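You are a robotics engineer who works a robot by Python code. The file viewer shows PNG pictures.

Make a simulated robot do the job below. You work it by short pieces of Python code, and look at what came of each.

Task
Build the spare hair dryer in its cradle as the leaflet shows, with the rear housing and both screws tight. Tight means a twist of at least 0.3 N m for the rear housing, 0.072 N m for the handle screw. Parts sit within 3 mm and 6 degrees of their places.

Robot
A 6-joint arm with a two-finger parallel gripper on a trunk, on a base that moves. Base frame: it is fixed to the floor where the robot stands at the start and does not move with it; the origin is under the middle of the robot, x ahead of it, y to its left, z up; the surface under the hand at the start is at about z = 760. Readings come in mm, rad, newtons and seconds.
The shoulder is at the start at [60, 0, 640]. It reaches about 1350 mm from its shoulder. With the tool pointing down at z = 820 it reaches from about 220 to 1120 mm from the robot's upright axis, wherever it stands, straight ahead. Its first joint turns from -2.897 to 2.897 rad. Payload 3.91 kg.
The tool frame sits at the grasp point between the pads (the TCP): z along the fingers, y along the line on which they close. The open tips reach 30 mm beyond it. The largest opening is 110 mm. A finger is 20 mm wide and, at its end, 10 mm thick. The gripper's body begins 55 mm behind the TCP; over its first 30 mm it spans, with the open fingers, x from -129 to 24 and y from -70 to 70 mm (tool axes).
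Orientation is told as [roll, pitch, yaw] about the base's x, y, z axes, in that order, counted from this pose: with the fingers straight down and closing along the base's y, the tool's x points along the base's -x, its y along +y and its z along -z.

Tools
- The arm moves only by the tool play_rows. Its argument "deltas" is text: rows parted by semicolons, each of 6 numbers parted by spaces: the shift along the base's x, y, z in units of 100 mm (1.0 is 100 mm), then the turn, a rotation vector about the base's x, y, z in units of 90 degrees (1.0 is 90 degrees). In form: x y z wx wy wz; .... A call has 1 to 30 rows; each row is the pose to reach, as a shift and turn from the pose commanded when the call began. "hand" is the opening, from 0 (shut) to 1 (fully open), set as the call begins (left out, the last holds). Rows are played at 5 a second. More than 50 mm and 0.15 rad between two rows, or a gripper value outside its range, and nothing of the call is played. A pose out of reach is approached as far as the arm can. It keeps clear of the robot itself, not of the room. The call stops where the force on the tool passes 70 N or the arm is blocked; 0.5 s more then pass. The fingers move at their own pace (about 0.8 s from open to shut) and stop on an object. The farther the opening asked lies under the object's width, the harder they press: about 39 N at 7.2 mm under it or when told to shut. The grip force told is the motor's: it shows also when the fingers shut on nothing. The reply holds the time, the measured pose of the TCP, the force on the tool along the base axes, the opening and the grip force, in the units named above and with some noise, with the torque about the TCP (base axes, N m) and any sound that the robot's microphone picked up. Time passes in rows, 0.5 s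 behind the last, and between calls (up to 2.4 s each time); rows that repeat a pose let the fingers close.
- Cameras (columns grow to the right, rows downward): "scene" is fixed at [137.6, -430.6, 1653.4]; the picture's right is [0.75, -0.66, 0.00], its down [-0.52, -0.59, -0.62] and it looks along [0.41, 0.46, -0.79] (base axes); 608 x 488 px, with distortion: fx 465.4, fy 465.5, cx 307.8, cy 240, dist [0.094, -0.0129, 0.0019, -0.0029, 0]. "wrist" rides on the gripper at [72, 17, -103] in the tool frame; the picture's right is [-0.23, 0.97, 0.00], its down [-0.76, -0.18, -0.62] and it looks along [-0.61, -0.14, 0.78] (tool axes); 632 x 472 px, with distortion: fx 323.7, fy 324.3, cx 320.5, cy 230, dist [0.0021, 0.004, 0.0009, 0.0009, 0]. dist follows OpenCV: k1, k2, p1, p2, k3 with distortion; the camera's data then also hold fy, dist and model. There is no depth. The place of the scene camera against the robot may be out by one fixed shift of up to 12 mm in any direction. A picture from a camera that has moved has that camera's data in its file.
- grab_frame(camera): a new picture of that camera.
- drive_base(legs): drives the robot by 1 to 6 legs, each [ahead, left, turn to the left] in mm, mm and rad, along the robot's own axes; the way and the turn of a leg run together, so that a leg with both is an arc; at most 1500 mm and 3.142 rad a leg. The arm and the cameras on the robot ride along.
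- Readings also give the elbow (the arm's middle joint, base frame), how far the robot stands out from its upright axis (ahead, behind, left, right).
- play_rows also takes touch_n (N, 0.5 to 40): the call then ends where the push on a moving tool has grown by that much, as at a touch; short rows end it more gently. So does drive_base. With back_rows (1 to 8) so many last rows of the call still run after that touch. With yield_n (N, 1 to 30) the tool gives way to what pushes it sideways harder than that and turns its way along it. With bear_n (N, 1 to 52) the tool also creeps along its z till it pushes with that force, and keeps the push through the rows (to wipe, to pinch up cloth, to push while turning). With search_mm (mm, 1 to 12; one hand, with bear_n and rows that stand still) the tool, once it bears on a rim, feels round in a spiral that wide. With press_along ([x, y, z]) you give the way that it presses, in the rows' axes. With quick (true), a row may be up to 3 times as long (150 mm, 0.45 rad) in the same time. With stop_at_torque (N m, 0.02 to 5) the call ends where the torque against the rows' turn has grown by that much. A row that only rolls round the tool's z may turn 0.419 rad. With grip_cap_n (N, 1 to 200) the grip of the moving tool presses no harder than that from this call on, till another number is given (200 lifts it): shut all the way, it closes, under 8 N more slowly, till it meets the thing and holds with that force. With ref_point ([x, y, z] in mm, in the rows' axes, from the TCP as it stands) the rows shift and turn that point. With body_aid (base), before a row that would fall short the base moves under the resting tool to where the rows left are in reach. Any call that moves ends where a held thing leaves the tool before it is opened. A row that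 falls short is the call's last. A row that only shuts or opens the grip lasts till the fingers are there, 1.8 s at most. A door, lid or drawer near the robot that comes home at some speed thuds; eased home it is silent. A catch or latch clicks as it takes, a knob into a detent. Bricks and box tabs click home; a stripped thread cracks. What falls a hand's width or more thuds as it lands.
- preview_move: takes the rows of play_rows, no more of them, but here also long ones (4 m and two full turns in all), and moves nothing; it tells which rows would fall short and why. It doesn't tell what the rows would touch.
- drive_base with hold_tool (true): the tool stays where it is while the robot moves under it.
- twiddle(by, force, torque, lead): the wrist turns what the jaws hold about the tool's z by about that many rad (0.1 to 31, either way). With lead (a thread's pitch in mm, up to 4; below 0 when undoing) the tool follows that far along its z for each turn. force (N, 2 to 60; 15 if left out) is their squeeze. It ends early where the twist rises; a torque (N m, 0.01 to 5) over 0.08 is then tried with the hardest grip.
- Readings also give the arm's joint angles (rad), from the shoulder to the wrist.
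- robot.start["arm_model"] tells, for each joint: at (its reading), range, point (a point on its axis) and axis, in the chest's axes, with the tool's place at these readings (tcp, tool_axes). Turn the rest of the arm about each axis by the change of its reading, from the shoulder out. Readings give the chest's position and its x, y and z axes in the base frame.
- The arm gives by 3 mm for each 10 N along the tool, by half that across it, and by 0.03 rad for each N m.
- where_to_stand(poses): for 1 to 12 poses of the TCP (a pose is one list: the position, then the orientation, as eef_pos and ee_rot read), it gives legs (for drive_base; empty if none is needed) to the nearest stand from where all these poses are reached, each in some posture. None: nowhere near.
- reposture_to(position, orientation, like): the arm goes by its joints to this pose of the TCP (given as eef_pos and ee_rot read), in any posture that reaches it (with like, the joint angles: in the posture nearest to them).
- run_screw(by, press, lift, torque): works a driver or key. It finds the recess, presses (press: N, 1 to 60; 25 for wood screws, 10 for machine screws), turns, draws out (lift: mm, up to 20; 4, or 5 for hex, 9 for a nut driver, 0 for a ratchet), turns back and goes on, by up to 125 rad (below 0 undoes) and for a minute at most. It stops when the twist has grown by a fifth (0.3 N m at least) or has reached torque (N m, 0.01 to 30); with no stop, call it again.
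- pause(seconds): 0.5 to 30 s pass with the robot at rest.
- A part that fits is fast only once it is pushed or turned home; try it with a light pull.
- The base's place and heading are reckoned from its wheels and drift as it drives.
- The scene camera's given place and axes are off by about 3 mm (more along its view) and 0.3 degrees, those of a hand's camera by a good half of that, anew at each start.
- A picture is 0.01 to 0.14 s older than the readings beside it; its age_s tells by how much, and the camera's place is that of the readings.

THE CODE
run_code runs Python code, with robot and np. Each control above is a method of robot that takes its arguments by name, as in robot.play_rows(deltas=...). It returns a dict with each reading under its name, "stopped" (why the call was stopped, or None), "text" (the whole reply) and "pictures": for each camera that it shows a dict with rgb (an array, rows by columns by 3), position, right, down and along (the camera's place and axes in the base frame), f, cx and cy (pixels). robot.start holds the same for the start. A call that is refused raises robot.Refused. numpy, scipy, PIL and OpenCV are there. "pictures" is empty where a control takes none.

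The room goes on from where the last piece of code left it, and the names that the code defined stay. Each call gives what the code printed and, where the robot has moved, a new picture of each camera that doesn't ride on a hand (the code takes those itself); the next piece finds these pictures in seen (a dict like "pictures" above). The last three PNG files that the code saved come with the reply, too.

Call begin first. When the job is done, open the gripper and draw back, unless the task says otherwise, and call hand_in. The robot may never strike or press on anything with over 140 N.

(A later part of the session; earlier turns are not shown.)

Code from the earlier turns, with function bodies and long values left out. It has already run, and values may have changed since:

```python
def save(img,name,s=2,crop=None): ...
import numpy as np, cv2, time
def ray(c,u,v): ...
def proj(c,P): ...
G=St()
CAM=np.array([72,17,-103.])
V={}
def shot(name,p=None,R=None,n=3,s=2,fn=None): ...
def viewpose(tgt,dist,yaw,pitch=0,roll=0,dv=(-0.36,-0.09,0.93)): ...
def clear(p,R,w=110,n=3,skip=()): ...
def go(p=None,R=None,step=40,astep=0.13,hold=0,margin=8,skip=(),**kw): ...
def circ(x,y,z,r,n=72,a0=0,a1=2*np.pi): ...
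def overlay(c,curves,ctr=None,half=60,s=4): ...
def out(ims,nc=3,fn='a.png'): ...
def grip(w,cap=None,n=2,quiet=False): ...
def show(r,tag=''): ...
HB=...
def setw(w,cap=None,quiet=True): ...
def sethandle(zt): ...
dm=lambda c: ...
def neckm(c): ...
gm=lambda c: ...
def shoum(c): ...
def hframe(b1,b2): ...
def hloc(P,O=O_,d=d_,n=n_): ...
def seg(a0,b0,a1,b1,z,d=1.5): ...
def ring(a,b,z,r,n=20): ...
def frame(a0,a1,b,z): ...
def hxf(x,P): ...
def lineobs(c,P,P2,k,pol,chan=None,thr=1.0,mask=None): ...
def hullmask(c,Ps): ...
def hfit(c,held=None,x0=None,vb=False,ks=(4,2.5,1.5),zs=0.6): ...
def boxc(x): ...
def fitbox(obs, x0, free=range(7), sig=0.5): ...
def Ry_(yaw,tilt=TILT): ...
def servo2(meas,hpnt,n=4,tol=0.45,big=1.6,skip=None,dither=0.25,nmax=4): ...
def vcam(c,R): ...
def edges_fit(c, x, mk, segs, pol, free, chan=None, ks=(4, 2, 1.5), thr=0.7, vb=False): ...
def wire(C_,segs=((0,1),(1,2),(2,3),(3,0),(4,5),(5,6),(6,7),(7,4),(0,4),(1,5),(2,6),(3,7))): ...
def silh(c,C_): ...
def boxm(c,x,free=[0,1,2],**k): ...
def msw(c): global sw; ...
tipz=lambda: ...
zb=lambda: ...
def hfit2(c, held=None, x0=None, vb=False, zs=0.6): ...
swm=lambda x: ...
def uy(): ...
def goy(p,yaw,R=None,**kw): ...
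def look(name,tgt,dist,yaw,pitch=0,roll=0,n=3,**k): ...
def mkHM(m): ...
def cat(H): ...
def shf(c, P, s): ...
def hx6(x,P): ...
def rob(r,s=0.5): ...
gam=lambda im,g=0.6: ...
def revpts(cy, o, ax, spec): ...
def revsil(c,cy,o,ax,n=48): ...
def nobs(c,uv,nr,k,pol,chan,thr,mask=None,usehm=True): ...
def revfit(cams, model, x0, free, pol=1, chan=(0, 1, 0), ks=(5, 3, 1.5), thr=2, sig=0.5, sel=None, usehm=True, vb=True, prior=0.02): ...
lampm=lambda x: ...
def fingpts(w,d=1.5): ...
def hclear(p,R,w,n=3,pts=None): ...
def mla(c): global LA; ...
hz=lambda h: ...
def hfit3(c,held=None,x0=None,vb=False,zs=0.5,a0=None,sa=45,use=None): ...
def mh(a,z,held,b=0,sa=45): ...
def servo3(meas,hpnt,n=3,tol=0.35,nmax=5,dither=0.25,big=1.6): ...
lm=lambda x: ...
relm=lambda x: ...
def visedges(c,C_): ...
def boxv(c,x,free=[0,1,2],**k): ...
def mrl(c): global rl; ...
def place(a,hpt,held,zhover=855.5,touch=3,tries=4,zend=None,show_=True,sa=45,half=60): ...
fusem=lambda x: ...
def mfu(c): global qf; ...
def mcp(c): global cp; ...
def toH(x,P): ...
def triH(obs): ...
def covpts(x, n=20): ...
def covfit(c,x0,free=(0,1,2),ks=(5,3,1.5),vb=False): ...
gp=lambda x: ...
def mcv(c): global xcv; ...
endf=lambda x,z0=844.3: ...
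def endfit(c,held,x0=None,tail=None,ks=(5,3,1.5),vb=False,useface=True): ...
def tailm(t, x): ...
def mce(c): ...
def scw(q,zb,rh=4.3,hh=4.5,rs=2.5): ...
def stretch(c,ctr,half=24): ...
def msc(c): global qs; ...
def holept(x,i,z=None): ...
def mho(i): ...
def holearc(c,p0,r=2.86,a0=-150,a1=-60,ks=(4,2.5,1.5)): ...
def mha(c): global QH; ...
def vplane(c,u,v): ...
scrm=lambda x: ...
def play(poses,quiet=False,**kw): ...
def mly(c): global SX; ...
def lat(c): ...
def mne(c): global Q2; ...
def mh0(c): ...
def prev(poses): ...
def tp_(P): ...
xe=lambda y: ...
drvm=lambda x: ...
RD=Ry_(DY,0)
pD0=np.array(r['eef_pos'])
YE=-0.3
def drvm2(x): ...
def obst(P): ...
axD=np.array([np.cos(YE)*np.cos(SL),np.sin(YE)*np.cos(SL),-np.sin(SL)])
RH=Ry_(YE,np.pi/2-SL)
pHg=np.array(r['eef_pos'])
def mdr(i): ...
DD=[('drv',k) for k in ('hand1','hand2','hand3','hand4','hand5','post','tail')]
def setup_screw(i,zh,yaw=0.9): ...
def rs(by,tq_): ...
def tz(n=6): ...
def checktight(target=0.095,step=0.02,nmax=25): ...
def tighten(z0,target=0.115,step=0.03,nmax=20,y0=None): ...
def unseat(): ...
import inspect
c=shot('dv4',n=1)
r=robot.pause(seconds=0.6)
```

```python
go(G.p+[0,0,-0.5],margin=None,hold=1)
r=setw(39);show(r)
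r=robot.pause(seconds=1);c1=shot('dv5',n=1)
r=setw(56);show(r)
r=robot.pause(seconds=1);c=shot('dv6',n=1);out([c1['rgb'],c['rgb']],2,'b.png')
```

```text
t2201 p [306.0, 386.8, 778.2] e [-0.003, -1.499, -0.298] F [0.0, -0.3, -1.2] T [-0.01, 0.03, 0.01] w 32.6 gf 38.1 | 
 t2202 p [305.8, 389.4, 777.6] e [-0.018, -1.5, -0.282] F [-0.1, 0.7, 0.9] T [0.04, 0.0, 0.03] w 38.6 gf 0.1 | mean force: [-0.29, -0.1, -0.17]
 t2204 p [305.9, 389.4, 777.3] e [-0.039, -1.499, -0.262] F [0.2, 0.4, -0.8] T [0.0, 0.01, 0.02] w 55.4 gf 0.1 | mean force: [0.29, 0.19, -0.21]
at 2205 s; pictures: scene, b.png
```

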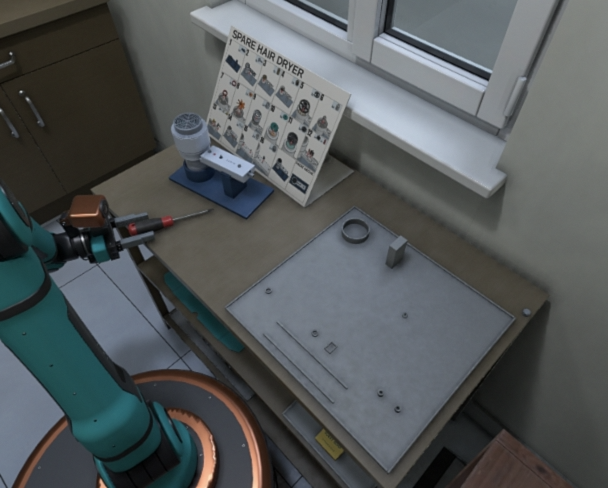

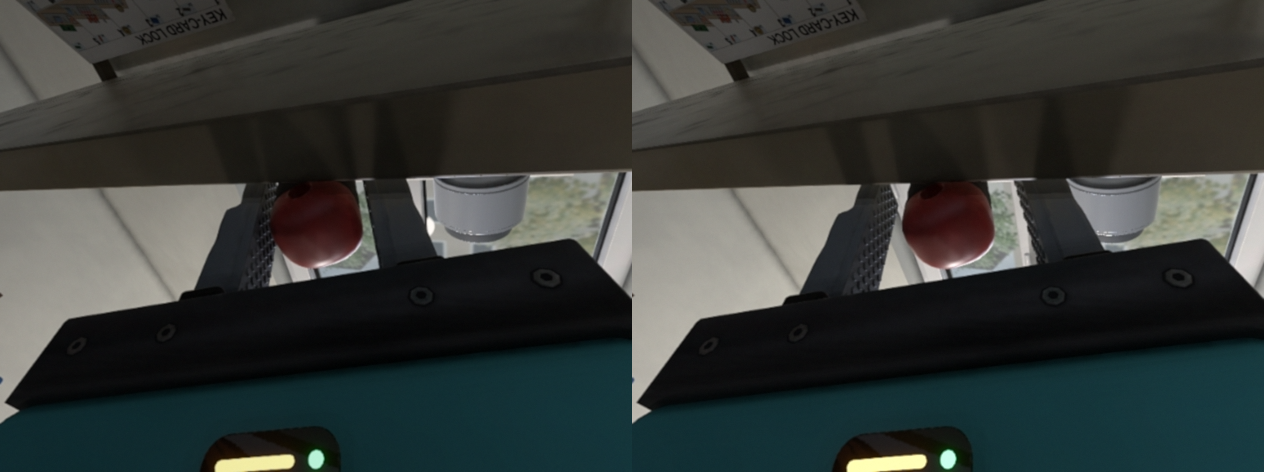

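```python
HBdrv=HB.pop('drv');print(list(HB.keys()))
go(G.p-axD*68,step=12,margin=None,touch_n=5,hold=1)
go(G.p+[0,0,110],step=25,hold=0,quiet=True,margin=4)
go([270,405,950],Ry_(YE,0.75),step=25,astep=0.1,quiet=True)
go([300,400,970],Ry_(YE,0),step=25,astep=0.1,quiet=True)
go([329,382,870],Ry_(YE,0),step=25,hold=2)
c=shot('dv7',n=2)
ax0=np.array([np.cos(YE),np.sin(YE),0]);
line=np.array([pHg+axD*t for t in np.arange(-25,185,10)])
out([overlay(c,[line],ctr=pHg+axD*50,half=150,s=3)],1)
```

```text
['body', 'orange', 'brk', 'cam', 'wrist', 'j5']
 t2208 p [243.2, 408.1, 784.2] e [-0.04, -1.501, -0.26] F [-0.4, 0.9, -0.1] T [0.02, 0.01, 0.0] w 55.4 gf 0.1 | 
 t2215 p [327.9, 381.3, 868.5] e [-0.002, 0.002, -0.301] F [0.1, 0.6, -0.1] T [0.01, 0.0, 0.01] w 55.4 gf 0.1 | mean force: [0.45, 0.34, -0.45]
at 2215 s; pictures: scene, a.png
```

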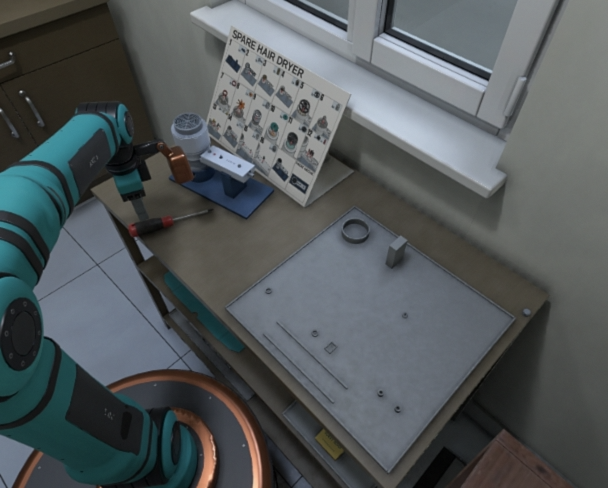

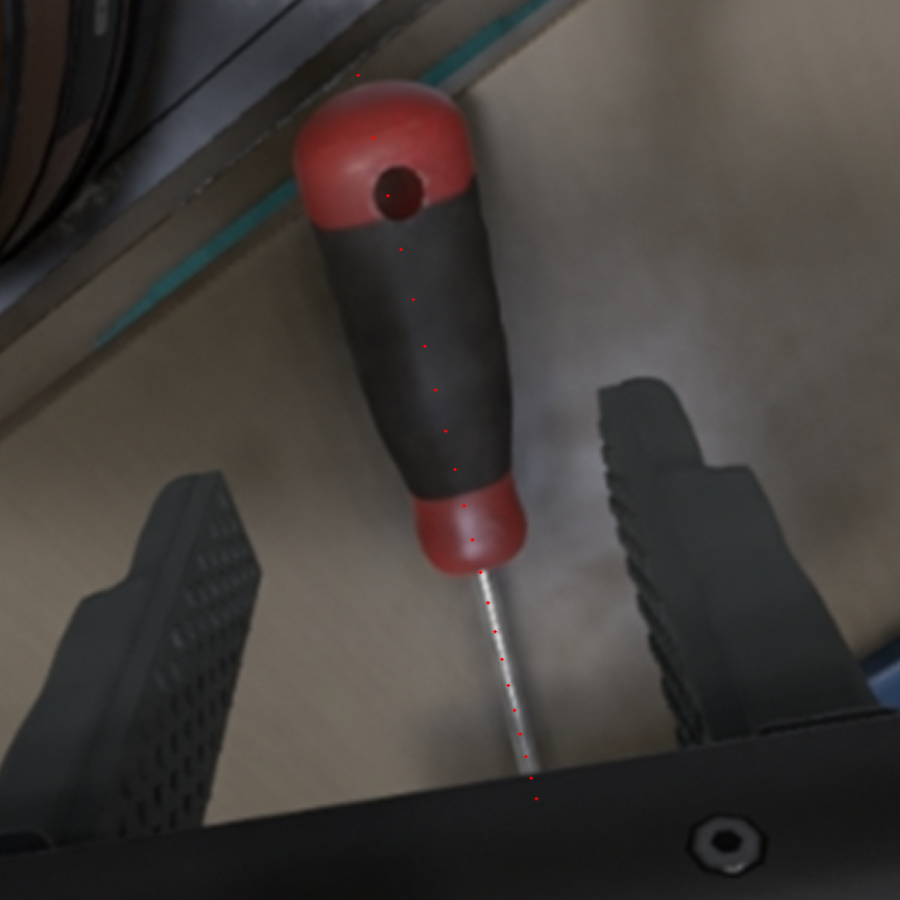

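```python
go([329.2,382.7,815],Ry_(YE,0),step=12,margin=4,touch_n=5,quiet=True)
go([329.2,382.7,799.6],Ry_(YE,0),step=4,margin=None,touch_n=5,hold=1)
r=grip(0,15,n=6);r=grip(0,200,n=3)
go(G.p+[0,0,8],step=3,margin=None,hold=2)
go(G.p+[0,0,50],step=12,margin=None,hold=2)
c=shot('dv8',n=2);save(c['rgb'],'b.png',2)
```

```text
t2219 p [330.9, 382.3, 799.2] e [-0.002, 0.0, -0.301] F [-0.4, -0.1, 0.5] T [0.04, 0.0, 0.01] w 55.4 gf 0.2 | 
 t2222 p [327.4, 382.4, 799.5] e [0.002, -0.002, -0.301] F [0.3, -0.5, 0.6] T [0.0, -0.03, 0.01] w 33.0 gf 14.2 | mean force: [0.35, 0.18, 0.41]
 t2222 p [327.4, 382.4, 799.5] e [0.001, 0.0, -0.301] F [-1.0, 0.3, 0.6] T [-0.02, 0.01, 0.0] w 32.7 gf 37.2 | mean force: [0.06, -0.15, 1.17]
 t2223 p [329.4, 382.4, 807.2] e [0.001, 0.0, -0.301] F [1.0, 0.5, -0.7] T [0.01, 0.09, 0.0] w 32.7 gf 37.2 | mean force: [0.11, -0.35, -0.82]
 t2225 p [329.9, 383.2, 857.2] e [0.001, 0.0, -0.301] F [-0.1, 0.6, -0.8] T [0.0, 0.05, 0.0] w 32.7 gf 36.9 | mean force: [0.24, 0.29, -0.35]
at 2225 s; pictures: scene, b.png
```

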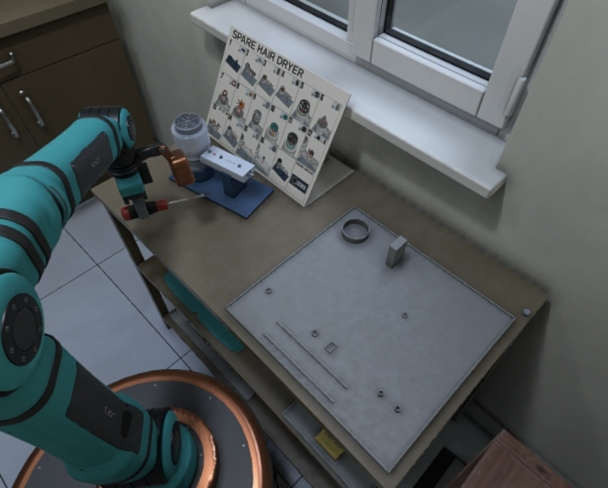

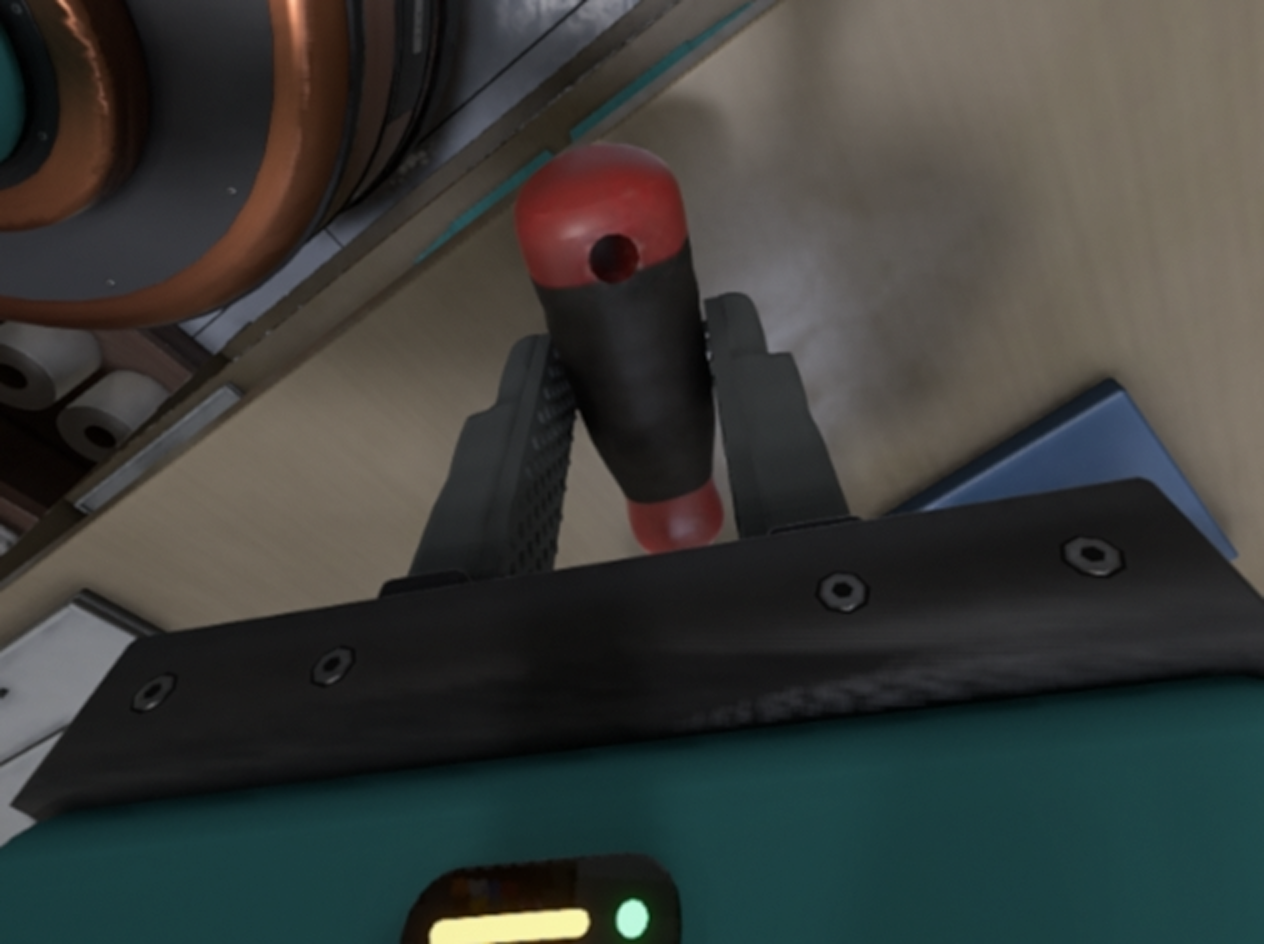

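```python
go([329,382,930],Ry_(YE,0),step=25,quiet=True)
go([350,200,930],Ry_(YE-0.4,0),step=30,quiet=True)
go(pD0+[0,0,90],RD,step=30,astep=0.1,quiet=True)
go(pD0+[0,0,25],RD,step=15,hold=2)
c=shot('dv9',n=2);save(c['rgb'],'b.png',2)
print([k for k in V.keys()][-60:])
```

```text
t2232 p [381.6, -65.3, 832.2] e [-0.001, 0.002, -1.522] F [-0.1, 0.5, -0.9] T [0.02, -0.04, 0.01] w 32.7 gf 37.1 | mean force: [-0.01, -0.12, -1.2]
['sa4', 'sa5', 'sb0', 'sb1', 'sb2', 'Sb0', 'Sb1', 'Sb2', 'U0', 'U1', 'U2', 'sc0', 'sc1', 'sc2', 'sc3', 'sd0', 'sd1', 'sd2', 'sd3', 'se30', 'se12', 'se2', 'se3', 'se4', 'sf0', 'sf1', 'sf2', 'sg0', 'sg1', 'sh0', 'sh1', 'si0', 'si1', 'Sd0', 'Sd1', 'Sd2', 'Sd3', 'Te0', 'Te1', 'dr0', 'dr1', 'dr2', 'dr3', 'Se1', 'Se2', 'dh0', 'dh1', 'dh2', 'dh3', 'dh4', 'dv0', 'dv1', 'dv2', 'dv3', 'dv4', 'dv5', 'dv6', 'dv7', 'dv8', 'dv9']
at 2232 s; pictures: scene, b.png
```

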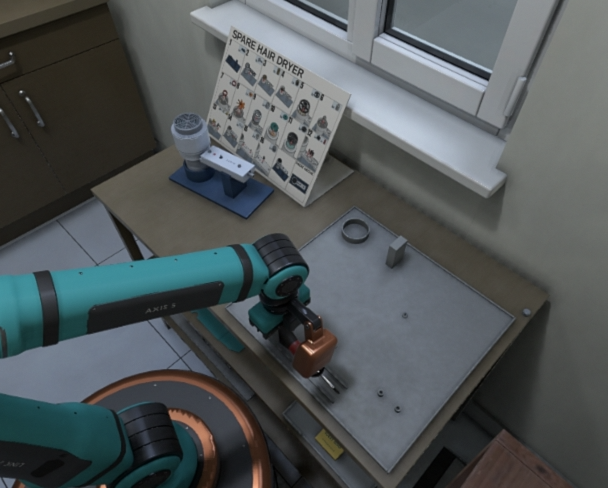

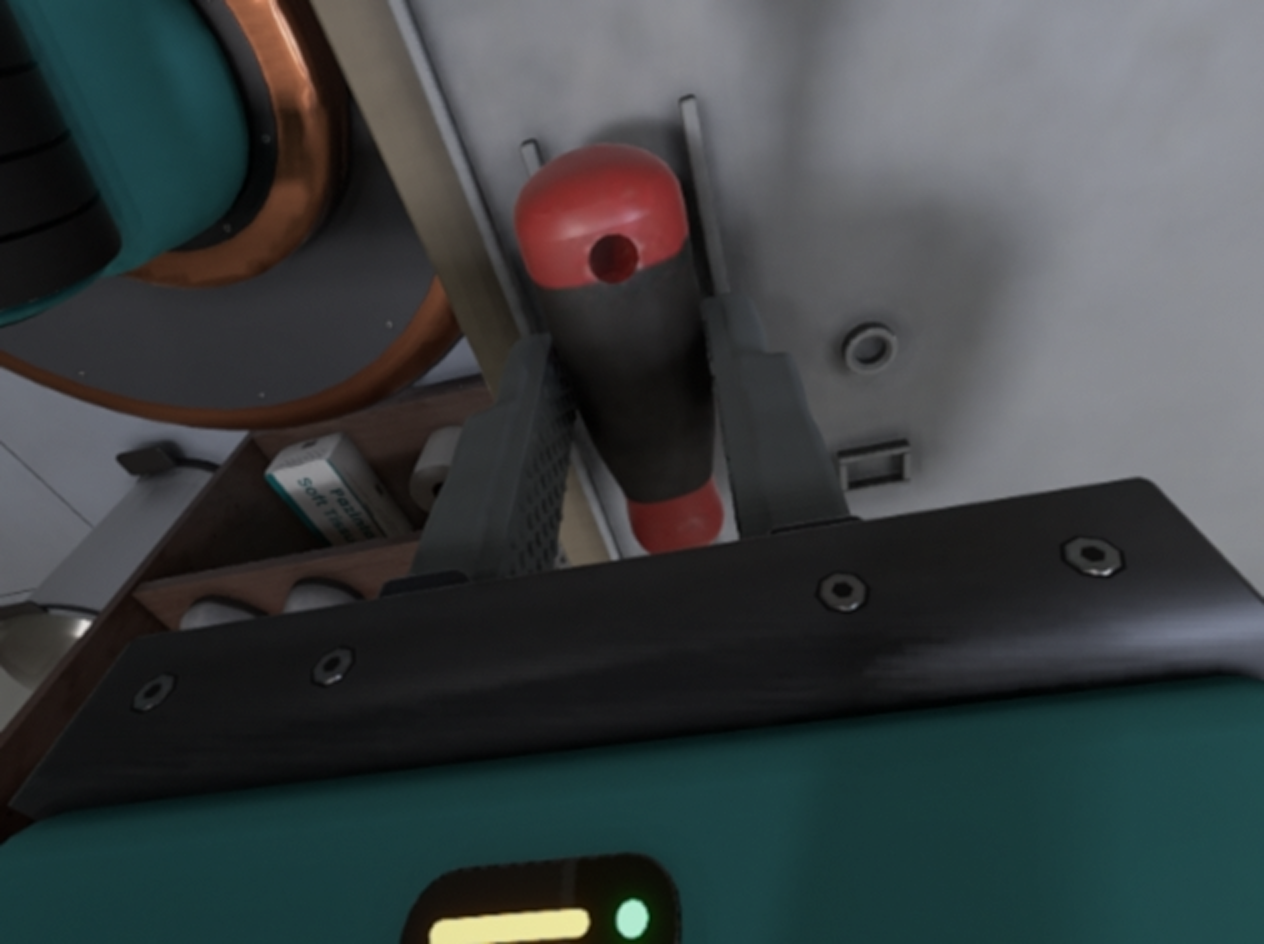

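```python
go(pD0+[0,0,7],RD,step=5,hold=1,margin=None,touch_n=4)
r=go(pD0+[0,0,-4],RD,step=1.0,margin=None,touch_n=3)
c=shot('dv10',n=2)
for k in ['dr0','dr1','dr2','dr3']: print(k,V[k]['tp'],V[k]['te'],V[k]['w'])
out([c['rgb'],V['dr1']['rgb'],V['dr2']['rgb'],V['dr3']['rgb']],2,'b.png')
```

```text
t2234 p [382.4, -67.1, 810.8] e [-0.003, 0.004, -1.522] F [-0.3, 0.2, 0.1] T [0.05, 0.0, 0.01] w 32.7 gf 37.2 | 
 t2236 p [384.3, -65.7, 805.9] e [-0.003, 0.002, -1.523] F [-0.4, 1.2, 0.7] T [0.02, 0.0, -0.02] w 32.7 gf 37.2 | stopped in row 7: TOUCH
dr0 [386.1 -68.8 838.1] [-0.    0.   -1.53] 51.9
dr1 [383.4 -65.8 864.7] [-0.   -0.   -1.52] 32.7
dr2 [329.1 382.1 799. ] [-0.   0.  -0.3] 38.5
dr3 [329.1 382.1 799. ] [-0.   0.  -0.3] 38.5
at 2236 s; pictures: scene, b.png
```

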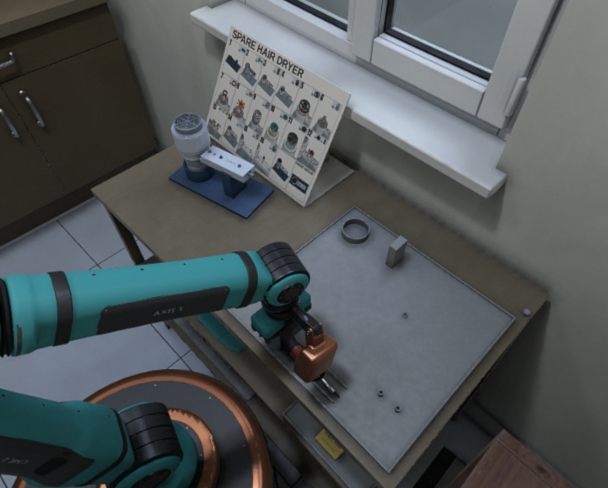

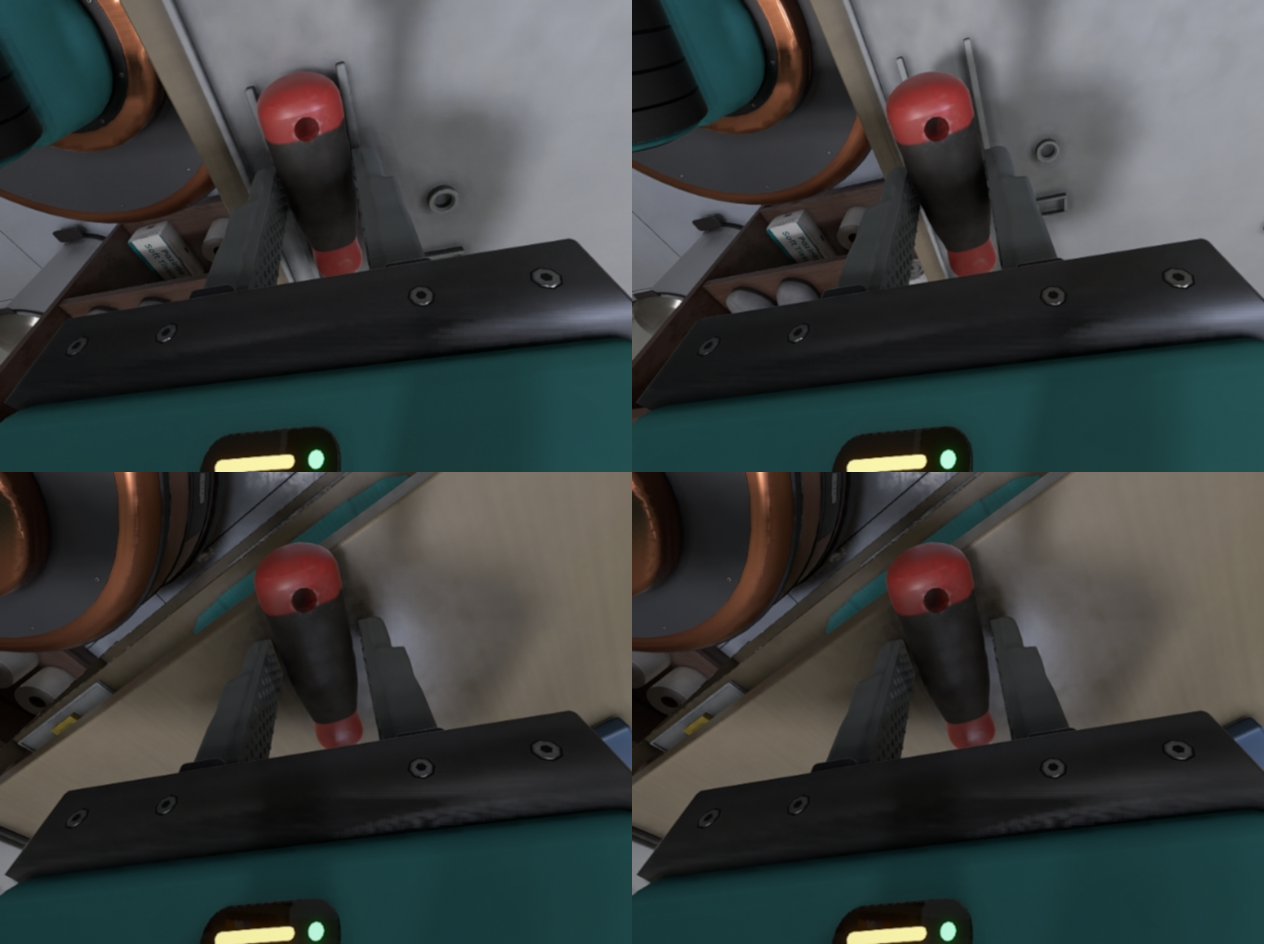

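```python
r=setw(39);r=robot.pause(seconds=0.7);r=setw(52);show(r)
go(G.p+[0,0,33],step=8,margin=None,hold=2)
c=shot('dv11',n=2)
out([c['rgb'],V['dr0']['rgb']],2,'b.png')
go(G.p+[0,0,100],step=30,quiet=True)
```

```text
t2238 p [383.7, -65.5, 806.7] e [0.0, -0.003, -1.522] F [-0.1, -0.5, -0.1] T [0.03, 0.0, 0.02] w 51.6 gf 0.0 | mean force: [0.26, 0.23, -0.09]
 t2239 p [383.8, -65.5, 839.5] e [0.0, -0.003, -1.522] F [0.3, 0.3, -0.7] T [-0.01, 0.01, -0.01] w 51.6 gf 0.0 | mean force: [0.26, 0.35, -0.23]
at 2241 s; pictures: scene, b.png
```

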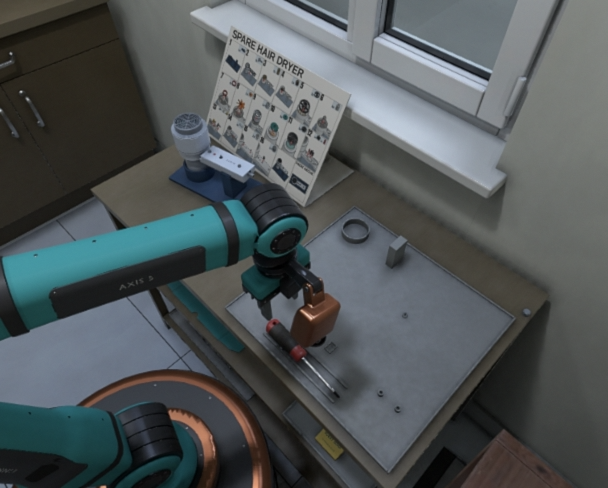

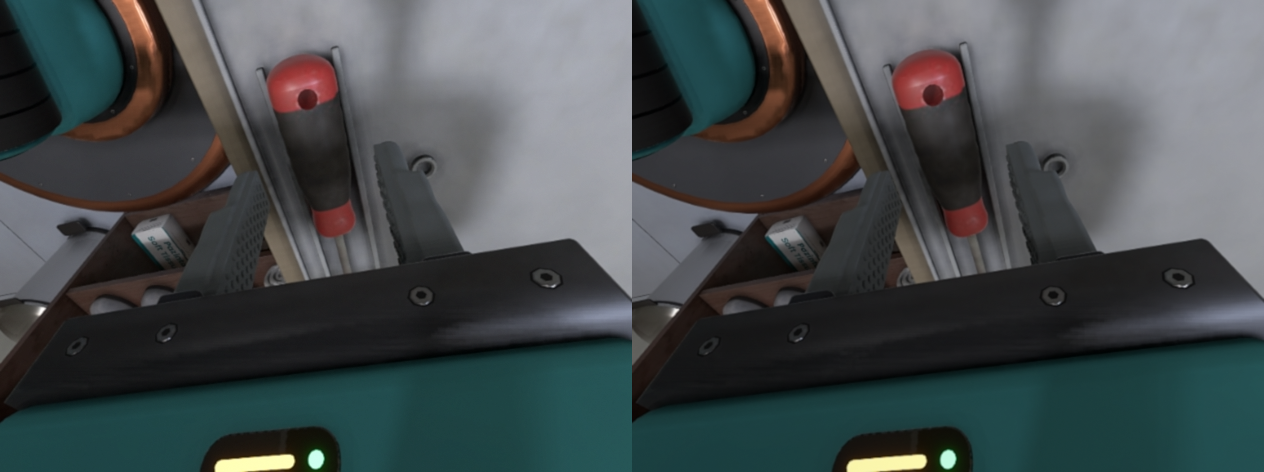

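```python
KN=np.array([815.6,-349.8,764.])
for yaw in np.arange(-3.0,1.6,0.3):
    R=Ry_(yaw,0);print('%.1f'%yaw,clear(np.r_[KN[:2],792],R,30,n=2,skip=(('fing','table'),)), clear(*viewpose(KN,150,yaw),30,n=1))
print([k for k in V if k.lower().startswith('k')])
```

```text
-3.0 [(-7.1, 'cam', 'wall'), (28.6, 'j5', 'wall')] [(4.3, 'fing', 'table')]
-2.7 [(-10.9, 'cam', 'wall'), (28.7, 'j5', 'wall')] [(4.3, 'fing', 'table')]
-2.4 [(-5.7, 'cam', 'wall'), (28.9, 'j5', 'wall')] [(4.3, 'fing', 'table')]
-2.1 [(8.1, 'cam', 'wall'), (26.4, 'body', 'wall')] [(4.3, 'fing', 'table')]
-1.8 [(26.1, 'body', 'wall'), (28.6, 'j5', 'wall')] [(4.3, 'fing', 'table')]
-1.5 [(28.5, 'j5', 'wall'), (31.3, 'body', 'wall')] [(4.3, 'fing', 'table')]
-1.2 [(26.0, 'body', 'wall'), (27.2, 'orange', 'wall')] [(5.4, 'fing', 'table')]
-0.9 [(-5.4, 'orange', 'wall'), (19.8, 'brk', 'wall')] [(-12.8, 'orange', 'wall')]
-0.6 [(-29.4, 'orange', 'wall'), (2.1, 'brk', 'wall')] [(-41.4, 'orange', 'wall')]
-0.3 [(-42.7, 'orange', 'wall'), (-7.7, 'brk', 'wall')] [(-58.3, 'orange', 'wall')]
-0.0 [(-44.1, 'orange', 'wall'), (-8.7, 'brk', 'wall')] [(-61.9, 'orange', 'wall')]
0.3 [(-52.1, 'orange', 'wall'), (-8.7, 'brk', 'wall')] [(-70.6, 'orange', 'wall')]
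0.6 [(-52.7, 'orange', 'wall'), (-2.2, 'brk', 'wall')] [(-70.1, 'orange', 'wall')]
0.9 [(-40.5, 'orange', 'wall'), (12.6, 'brk', 'wall')] [(-55.3, 'orange', 'wall')]
1.2 [(-16.6, 'orange', 'wall'), (25.5, 'body', 'wall')] [(-27.4, 'orange', 'wall')]
1.5 [(16.9, 'orange', 'wall'), (28.2, 'body', 'wall')] [(6.4, 'fing', 'table')]
['K0', 'K1']
at 2241 s; pictures: none, as the robot has not moved
```

```python
setw(40)
go([600,-200,940],Ry_(-1.5,0),step=35,quiet=True)
p1,R1=viewpose(KN,210,-1.5);print(p1,clear(p1,R1,40))
go(p1+[-60,30,40],R1,step=30,quiet=True)
c0=shot('kn0',p1,R1,n=4)
p2,R2=viewpose(KN,168,-1.5);print(p2,clear(p2,R2,40))
c1=shot('kn1',p2,R2,n=4)
out([overlay(c,[[KN]],ctr=KN,half=30,s=10) for c in (c0,c1)],2);save(c1['rgb'],'b.png',2)
```

```text
[ 817.22 -346.17  856.05] [(26.6, 'j5', 'wall'), (29.4, 'body', 'wall'), (51.6, 'wrist', 'wall')]
!! off by [ 3.78 -3.03 -1.45] 0.005827861464552804
 t2246 p [761.0, -319.2, 894.6] e [-0.003, -0.003, -1.496] F [0.8, -0.6, 0.1] T [-0.03, 0.0, 0.01] w 39.9 gf 0.1 | 
[ 814.53 -361.5   817.04] [(21.0, 'fing', 'table'), (30.3, 'j5', 'wall'), (33.1, 'body', 'wall')]
at 2248 s; pictures: scene, a.png, b.png
```

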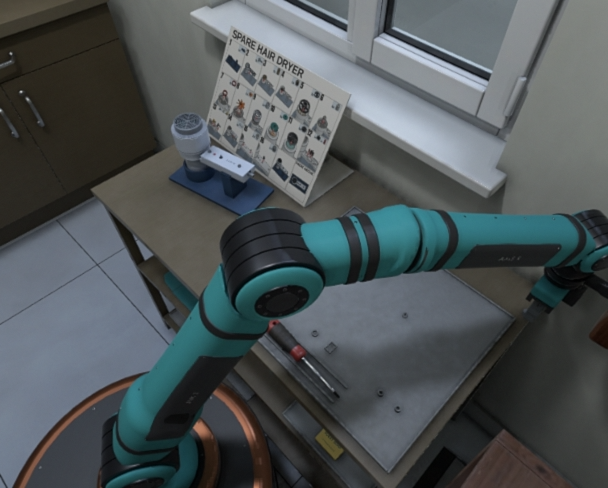

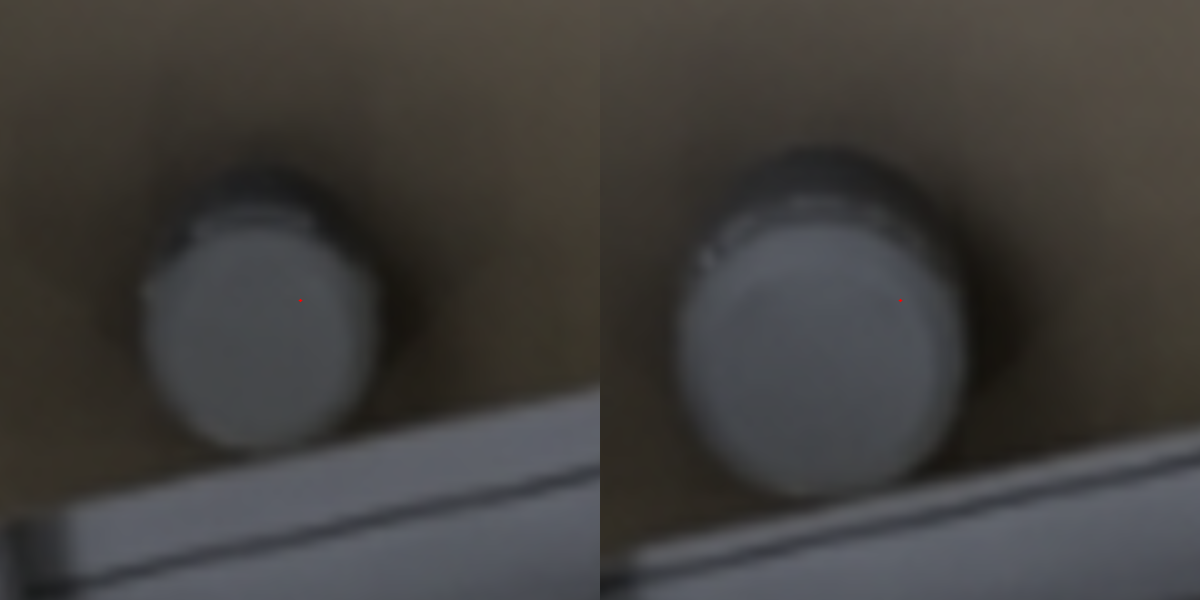

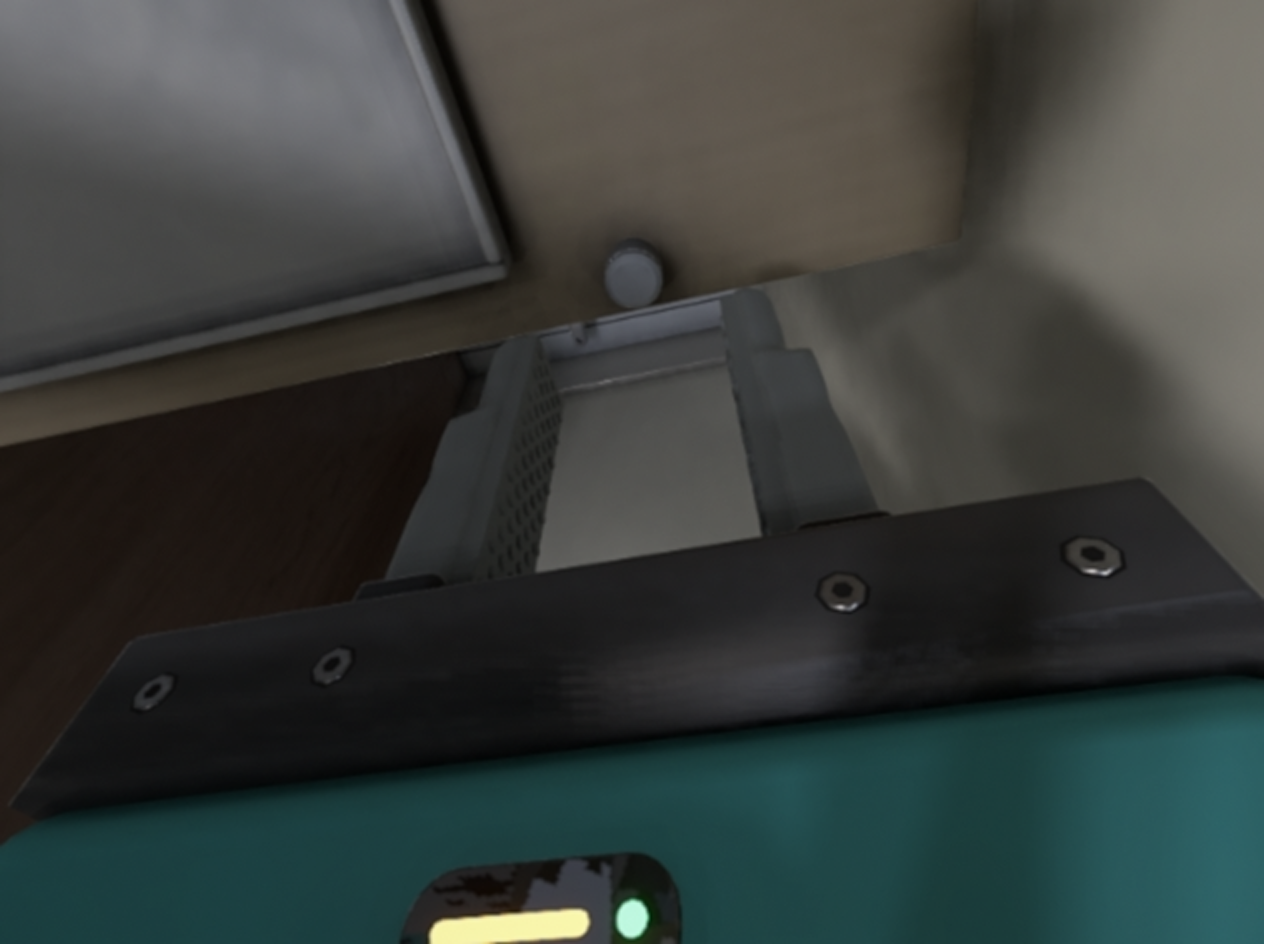

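```python
for yaw,pt in [(-1.5,-0.4),(-1.2,-0.5),(-0.9,-0.6),(-0.6,-0.6),(-0.3,-0.6),(0,-0.6),(0,-0.8)]:
    p,R=viewpose(KN,185,yaw,pt);print(yaw,pt,p,clear(p,R,40),p+R@CAM)
```

```text
-1.5 -0.4 [ 813.69 -328.13  829.53] [(29.3, 'j5', 'wall'), (31.8, 'body', 'wall'), (32.0, 'fing', 'table')] [ 823.12 -220.77  896.36]
-1.2 -0.5 [ 805.04 -323.67  827.03] [(29.9, 'fing', 'table'), (36.5, 'j5', 'sill'), (43.6, 'body', 'wall')] [ 780.1  -212.59  882.9 ]
-0.9 -0.6 [ 793.97 -323.14  823.9 ] [(27.5, 'fing', 'table'), (59.7, 'orange', 'wall'), (66.4, 'body', 'wall')] [ 734.19 -220.46  868.26]
-0.6 -0.6 [ 787.05 -330.72  823.9 ] [(27.5, 'fing', 'table'), (50.0, 'orange', 'wall'), (79.4, 'fing', 'wall')] [ 699.61 -250.3   868.26]
-0.3 -0.6 [ 782.69 -340.01  823.9 ] [(27.5, 'fing', 'table'), (43.8, 'orange', 'wall'), (82.7, 'cam', 'table')] [ 675.38 -289.02  868.26]
0 -0.6 [ 781.27 -350.17  823.9 ] [(27.5, 'fing', 'table'), (40.2, 'orange', 'wall'), (82.7, 'cam', 'table')] [ 663.68 -333.17  868.26]
0 -0.8 [ 770.05 -350.17  815.89] [(21.8, 'fing', 'table'), (47.9, 'cam', 'table'), (68.1, 'body', 'table')] [ 646.   -333.17  836.  ]
at 2248 s; pictures: none, as the robot has not moved
```

```python
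go(G.p+[-15,20,30],step=15,quiet=True)
p,R=viewpose(KN,185,-0.9,-0.6);print(prev([(p,R)]));go(p,R,step=15,astep=0.08,hold=2,quiet=True);c2=shot('kn2',n=4)
p,R=viewpose(KN,172,-0.3,-0.7);print(clear(p,R,40));go(p,R,step=15,astep=0.08,hold=2,quiet=True);c3=shot('kn3',n=4)
out([gam(overlay(c,[[KN]],ctr=KN,half=30,s=10)) for c in (c2,c3)],2);save(c3['rgb'],'b.png',2)
```

```text
every row is in reach
[(18.8, 'fing', 'table'), (50.2, 'orange', 'wall'), (59.4, 'cam', 'table')]
at 2254 s; pictures: scene, a.png, b.png
```

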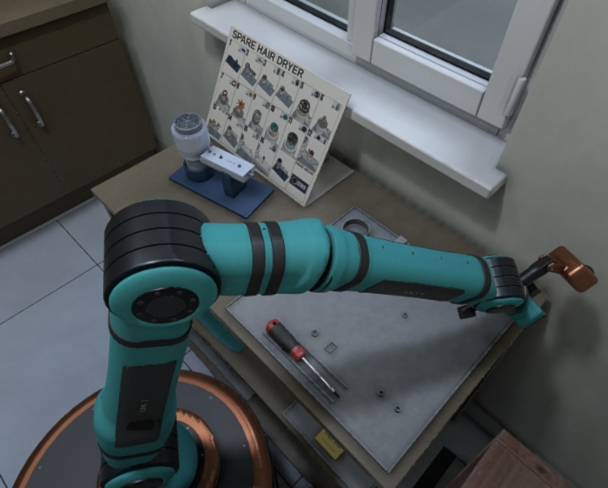

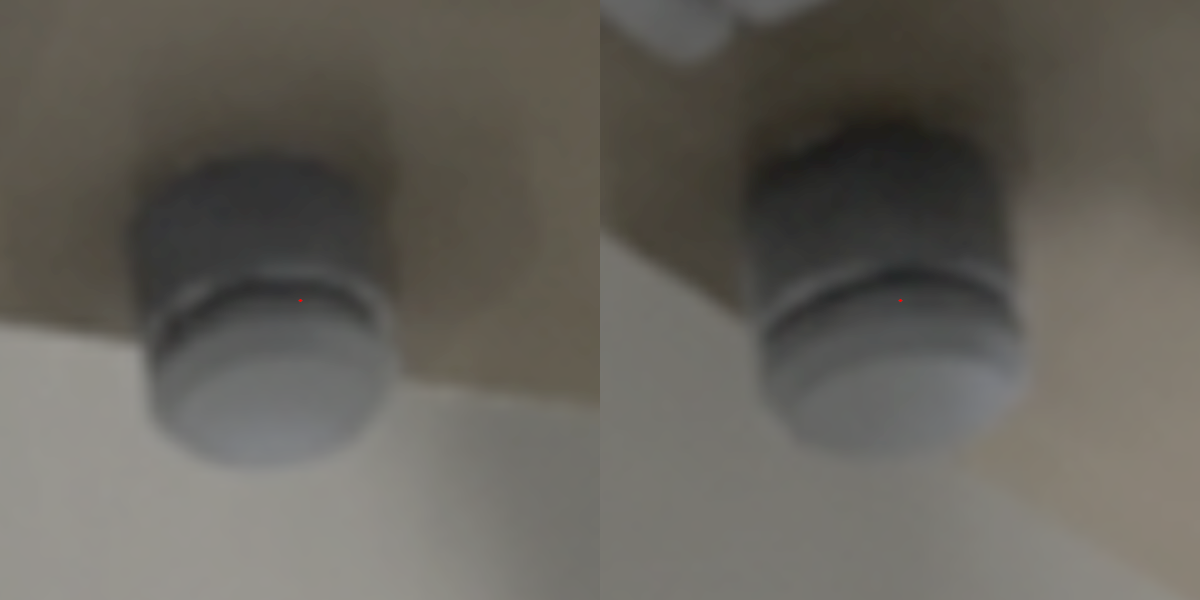

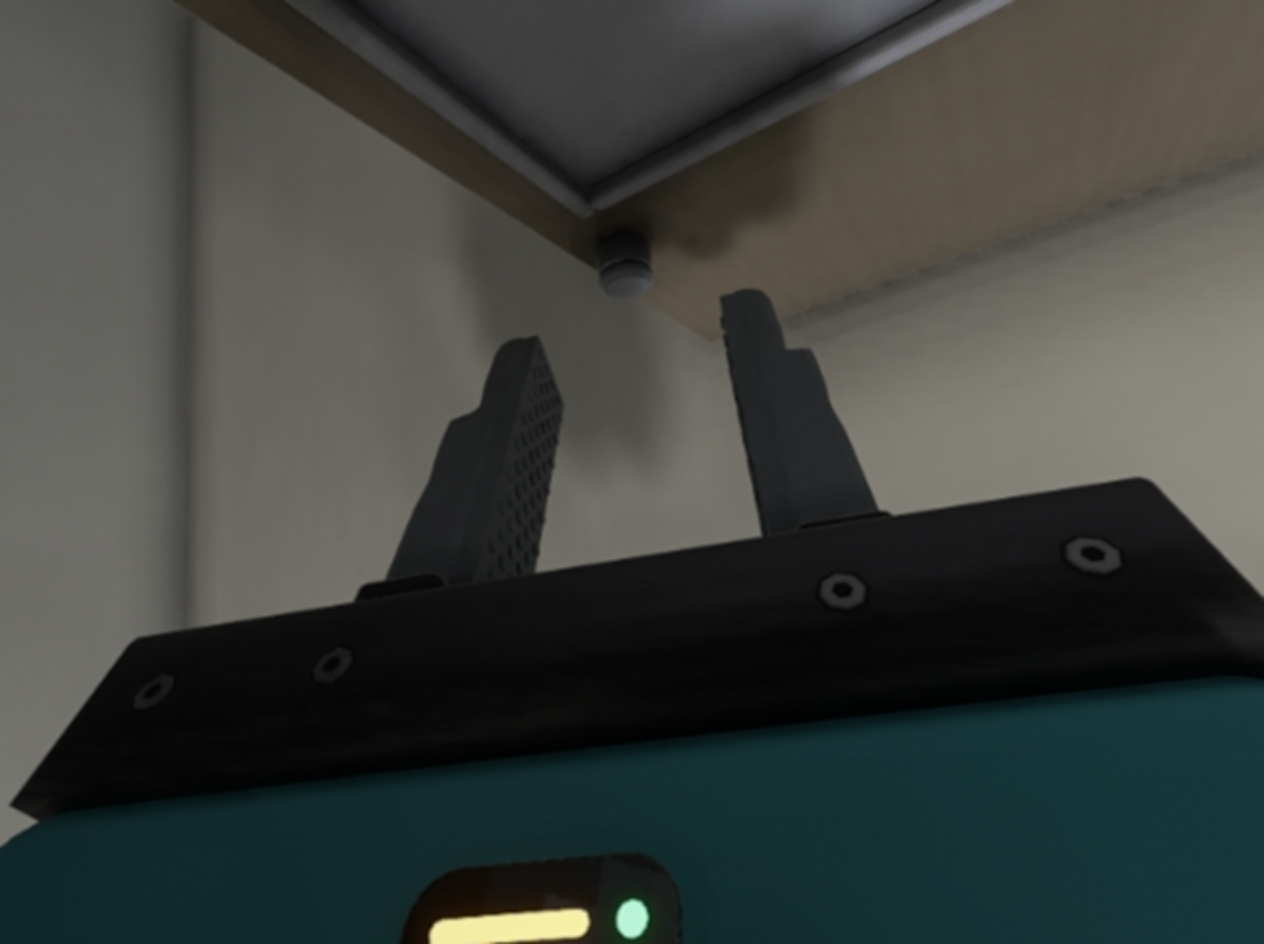

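```python
def px(c,X,Y,ctr=KN,half=30,s=10):
    u,v=proj(c,ctr)[0];return (u-half+X/s,v-half+Y/s)
cs=[V['kn%d'%i] for i in range(4)]
pts=[(252,345),(812-600,365),(275,413),(905-600,408)]
A=np.zeros((3,3));b=np.zeros(3)
for c,(X,Y) in zip(cs,pts):
    o,d=ray(c,*px(c,X,Y));d=d/np.linalg.norm(d);M=np.eye(3)-np.outer(d,d);A+=M;b+=M@o
kt=np.linalg.solve(A,b);print(kt)
out([gam(overlay(c,[circ(*kt,6,24),circ(kt[0],kt[1],760.3,7,24),circ(kt[0],kt[1],kt[2]-4.5,7,24)],ctr=KN,half=25,s=10)) for c in cs],2)
```

```text
[ 812.17 -348.93  772.12]
at 2254 s; pictures: a.png
```

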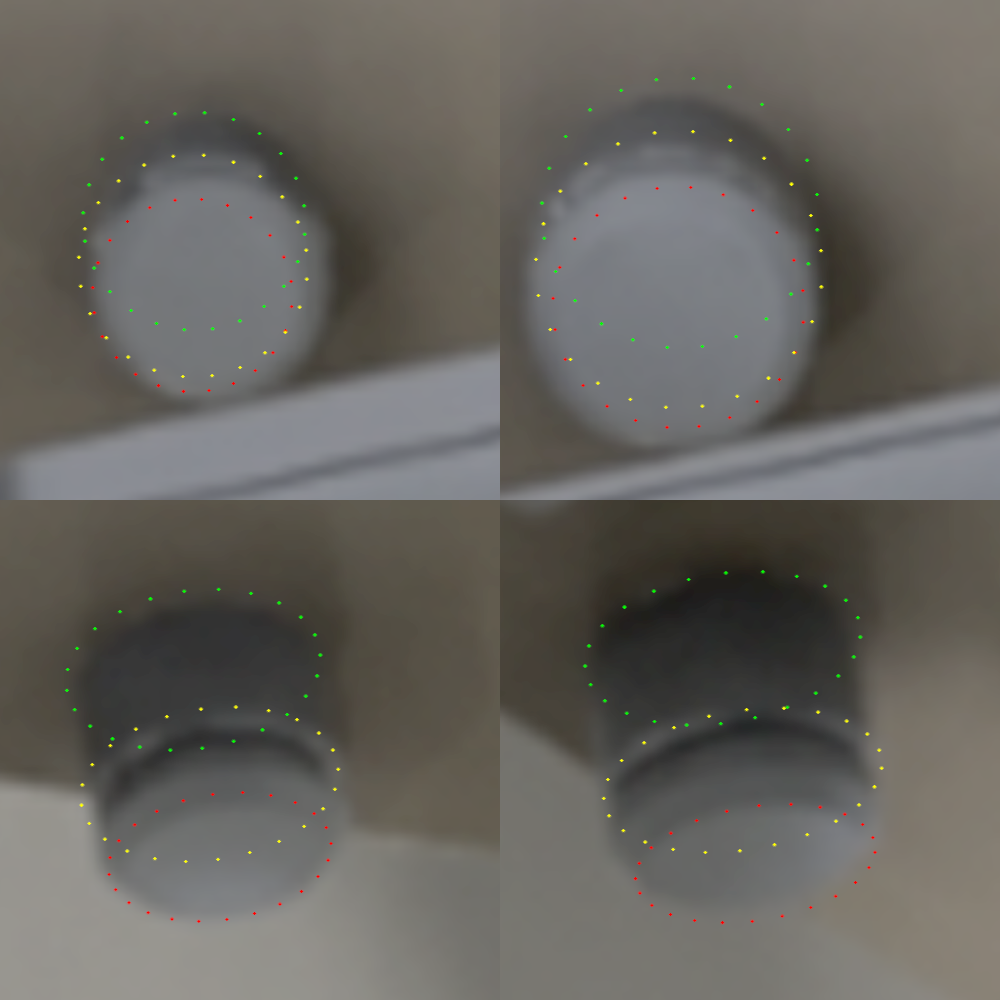

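```python
KN=np.array([812.4,-349.0,760.3])
go(G.p+[0,0,30],step=15,quiet=True)
RK=Ry_(-1.5,0)
go([780,-330,860],Ry_(-1.1,0.3),step=15,astep=0.08,quiet=True)
go([800,-345,850],RK,step=15,astep=0.08,quiet=True)
setw(28)
go(np.r_[KN[:2],812],RK,step=10,hold=2)
c=shot('kn4',n=4)
KCY=[(0,7.3,7.1),(8.3,10.6,6.9),(10.6,11.7,6.0)]
def kov(c,o,half=25,s=12,ax=np.array([0,0,1.])):
    sp,nr=revsil(c,KCY,o,ax);return gam(overlay(c,[revpts(KCY,o,ax,sp)],ctr=o+ax*6,half=half,s=s))
out([kov(c,KN)],1);save(c['rgb'],'b.png',2)
```

```text
t2262 p [811.7, -346.6, 811.8] e [0.0, 0.0, -1.498] F [0.6, 0.4, -0.5] T [0.01, 0.03, 0.04] w 27.5 gf 0.0 | mean force: [0.12, 0.15, -0.03]
at 2262 s; pictures: scene, a.png, b.png
```

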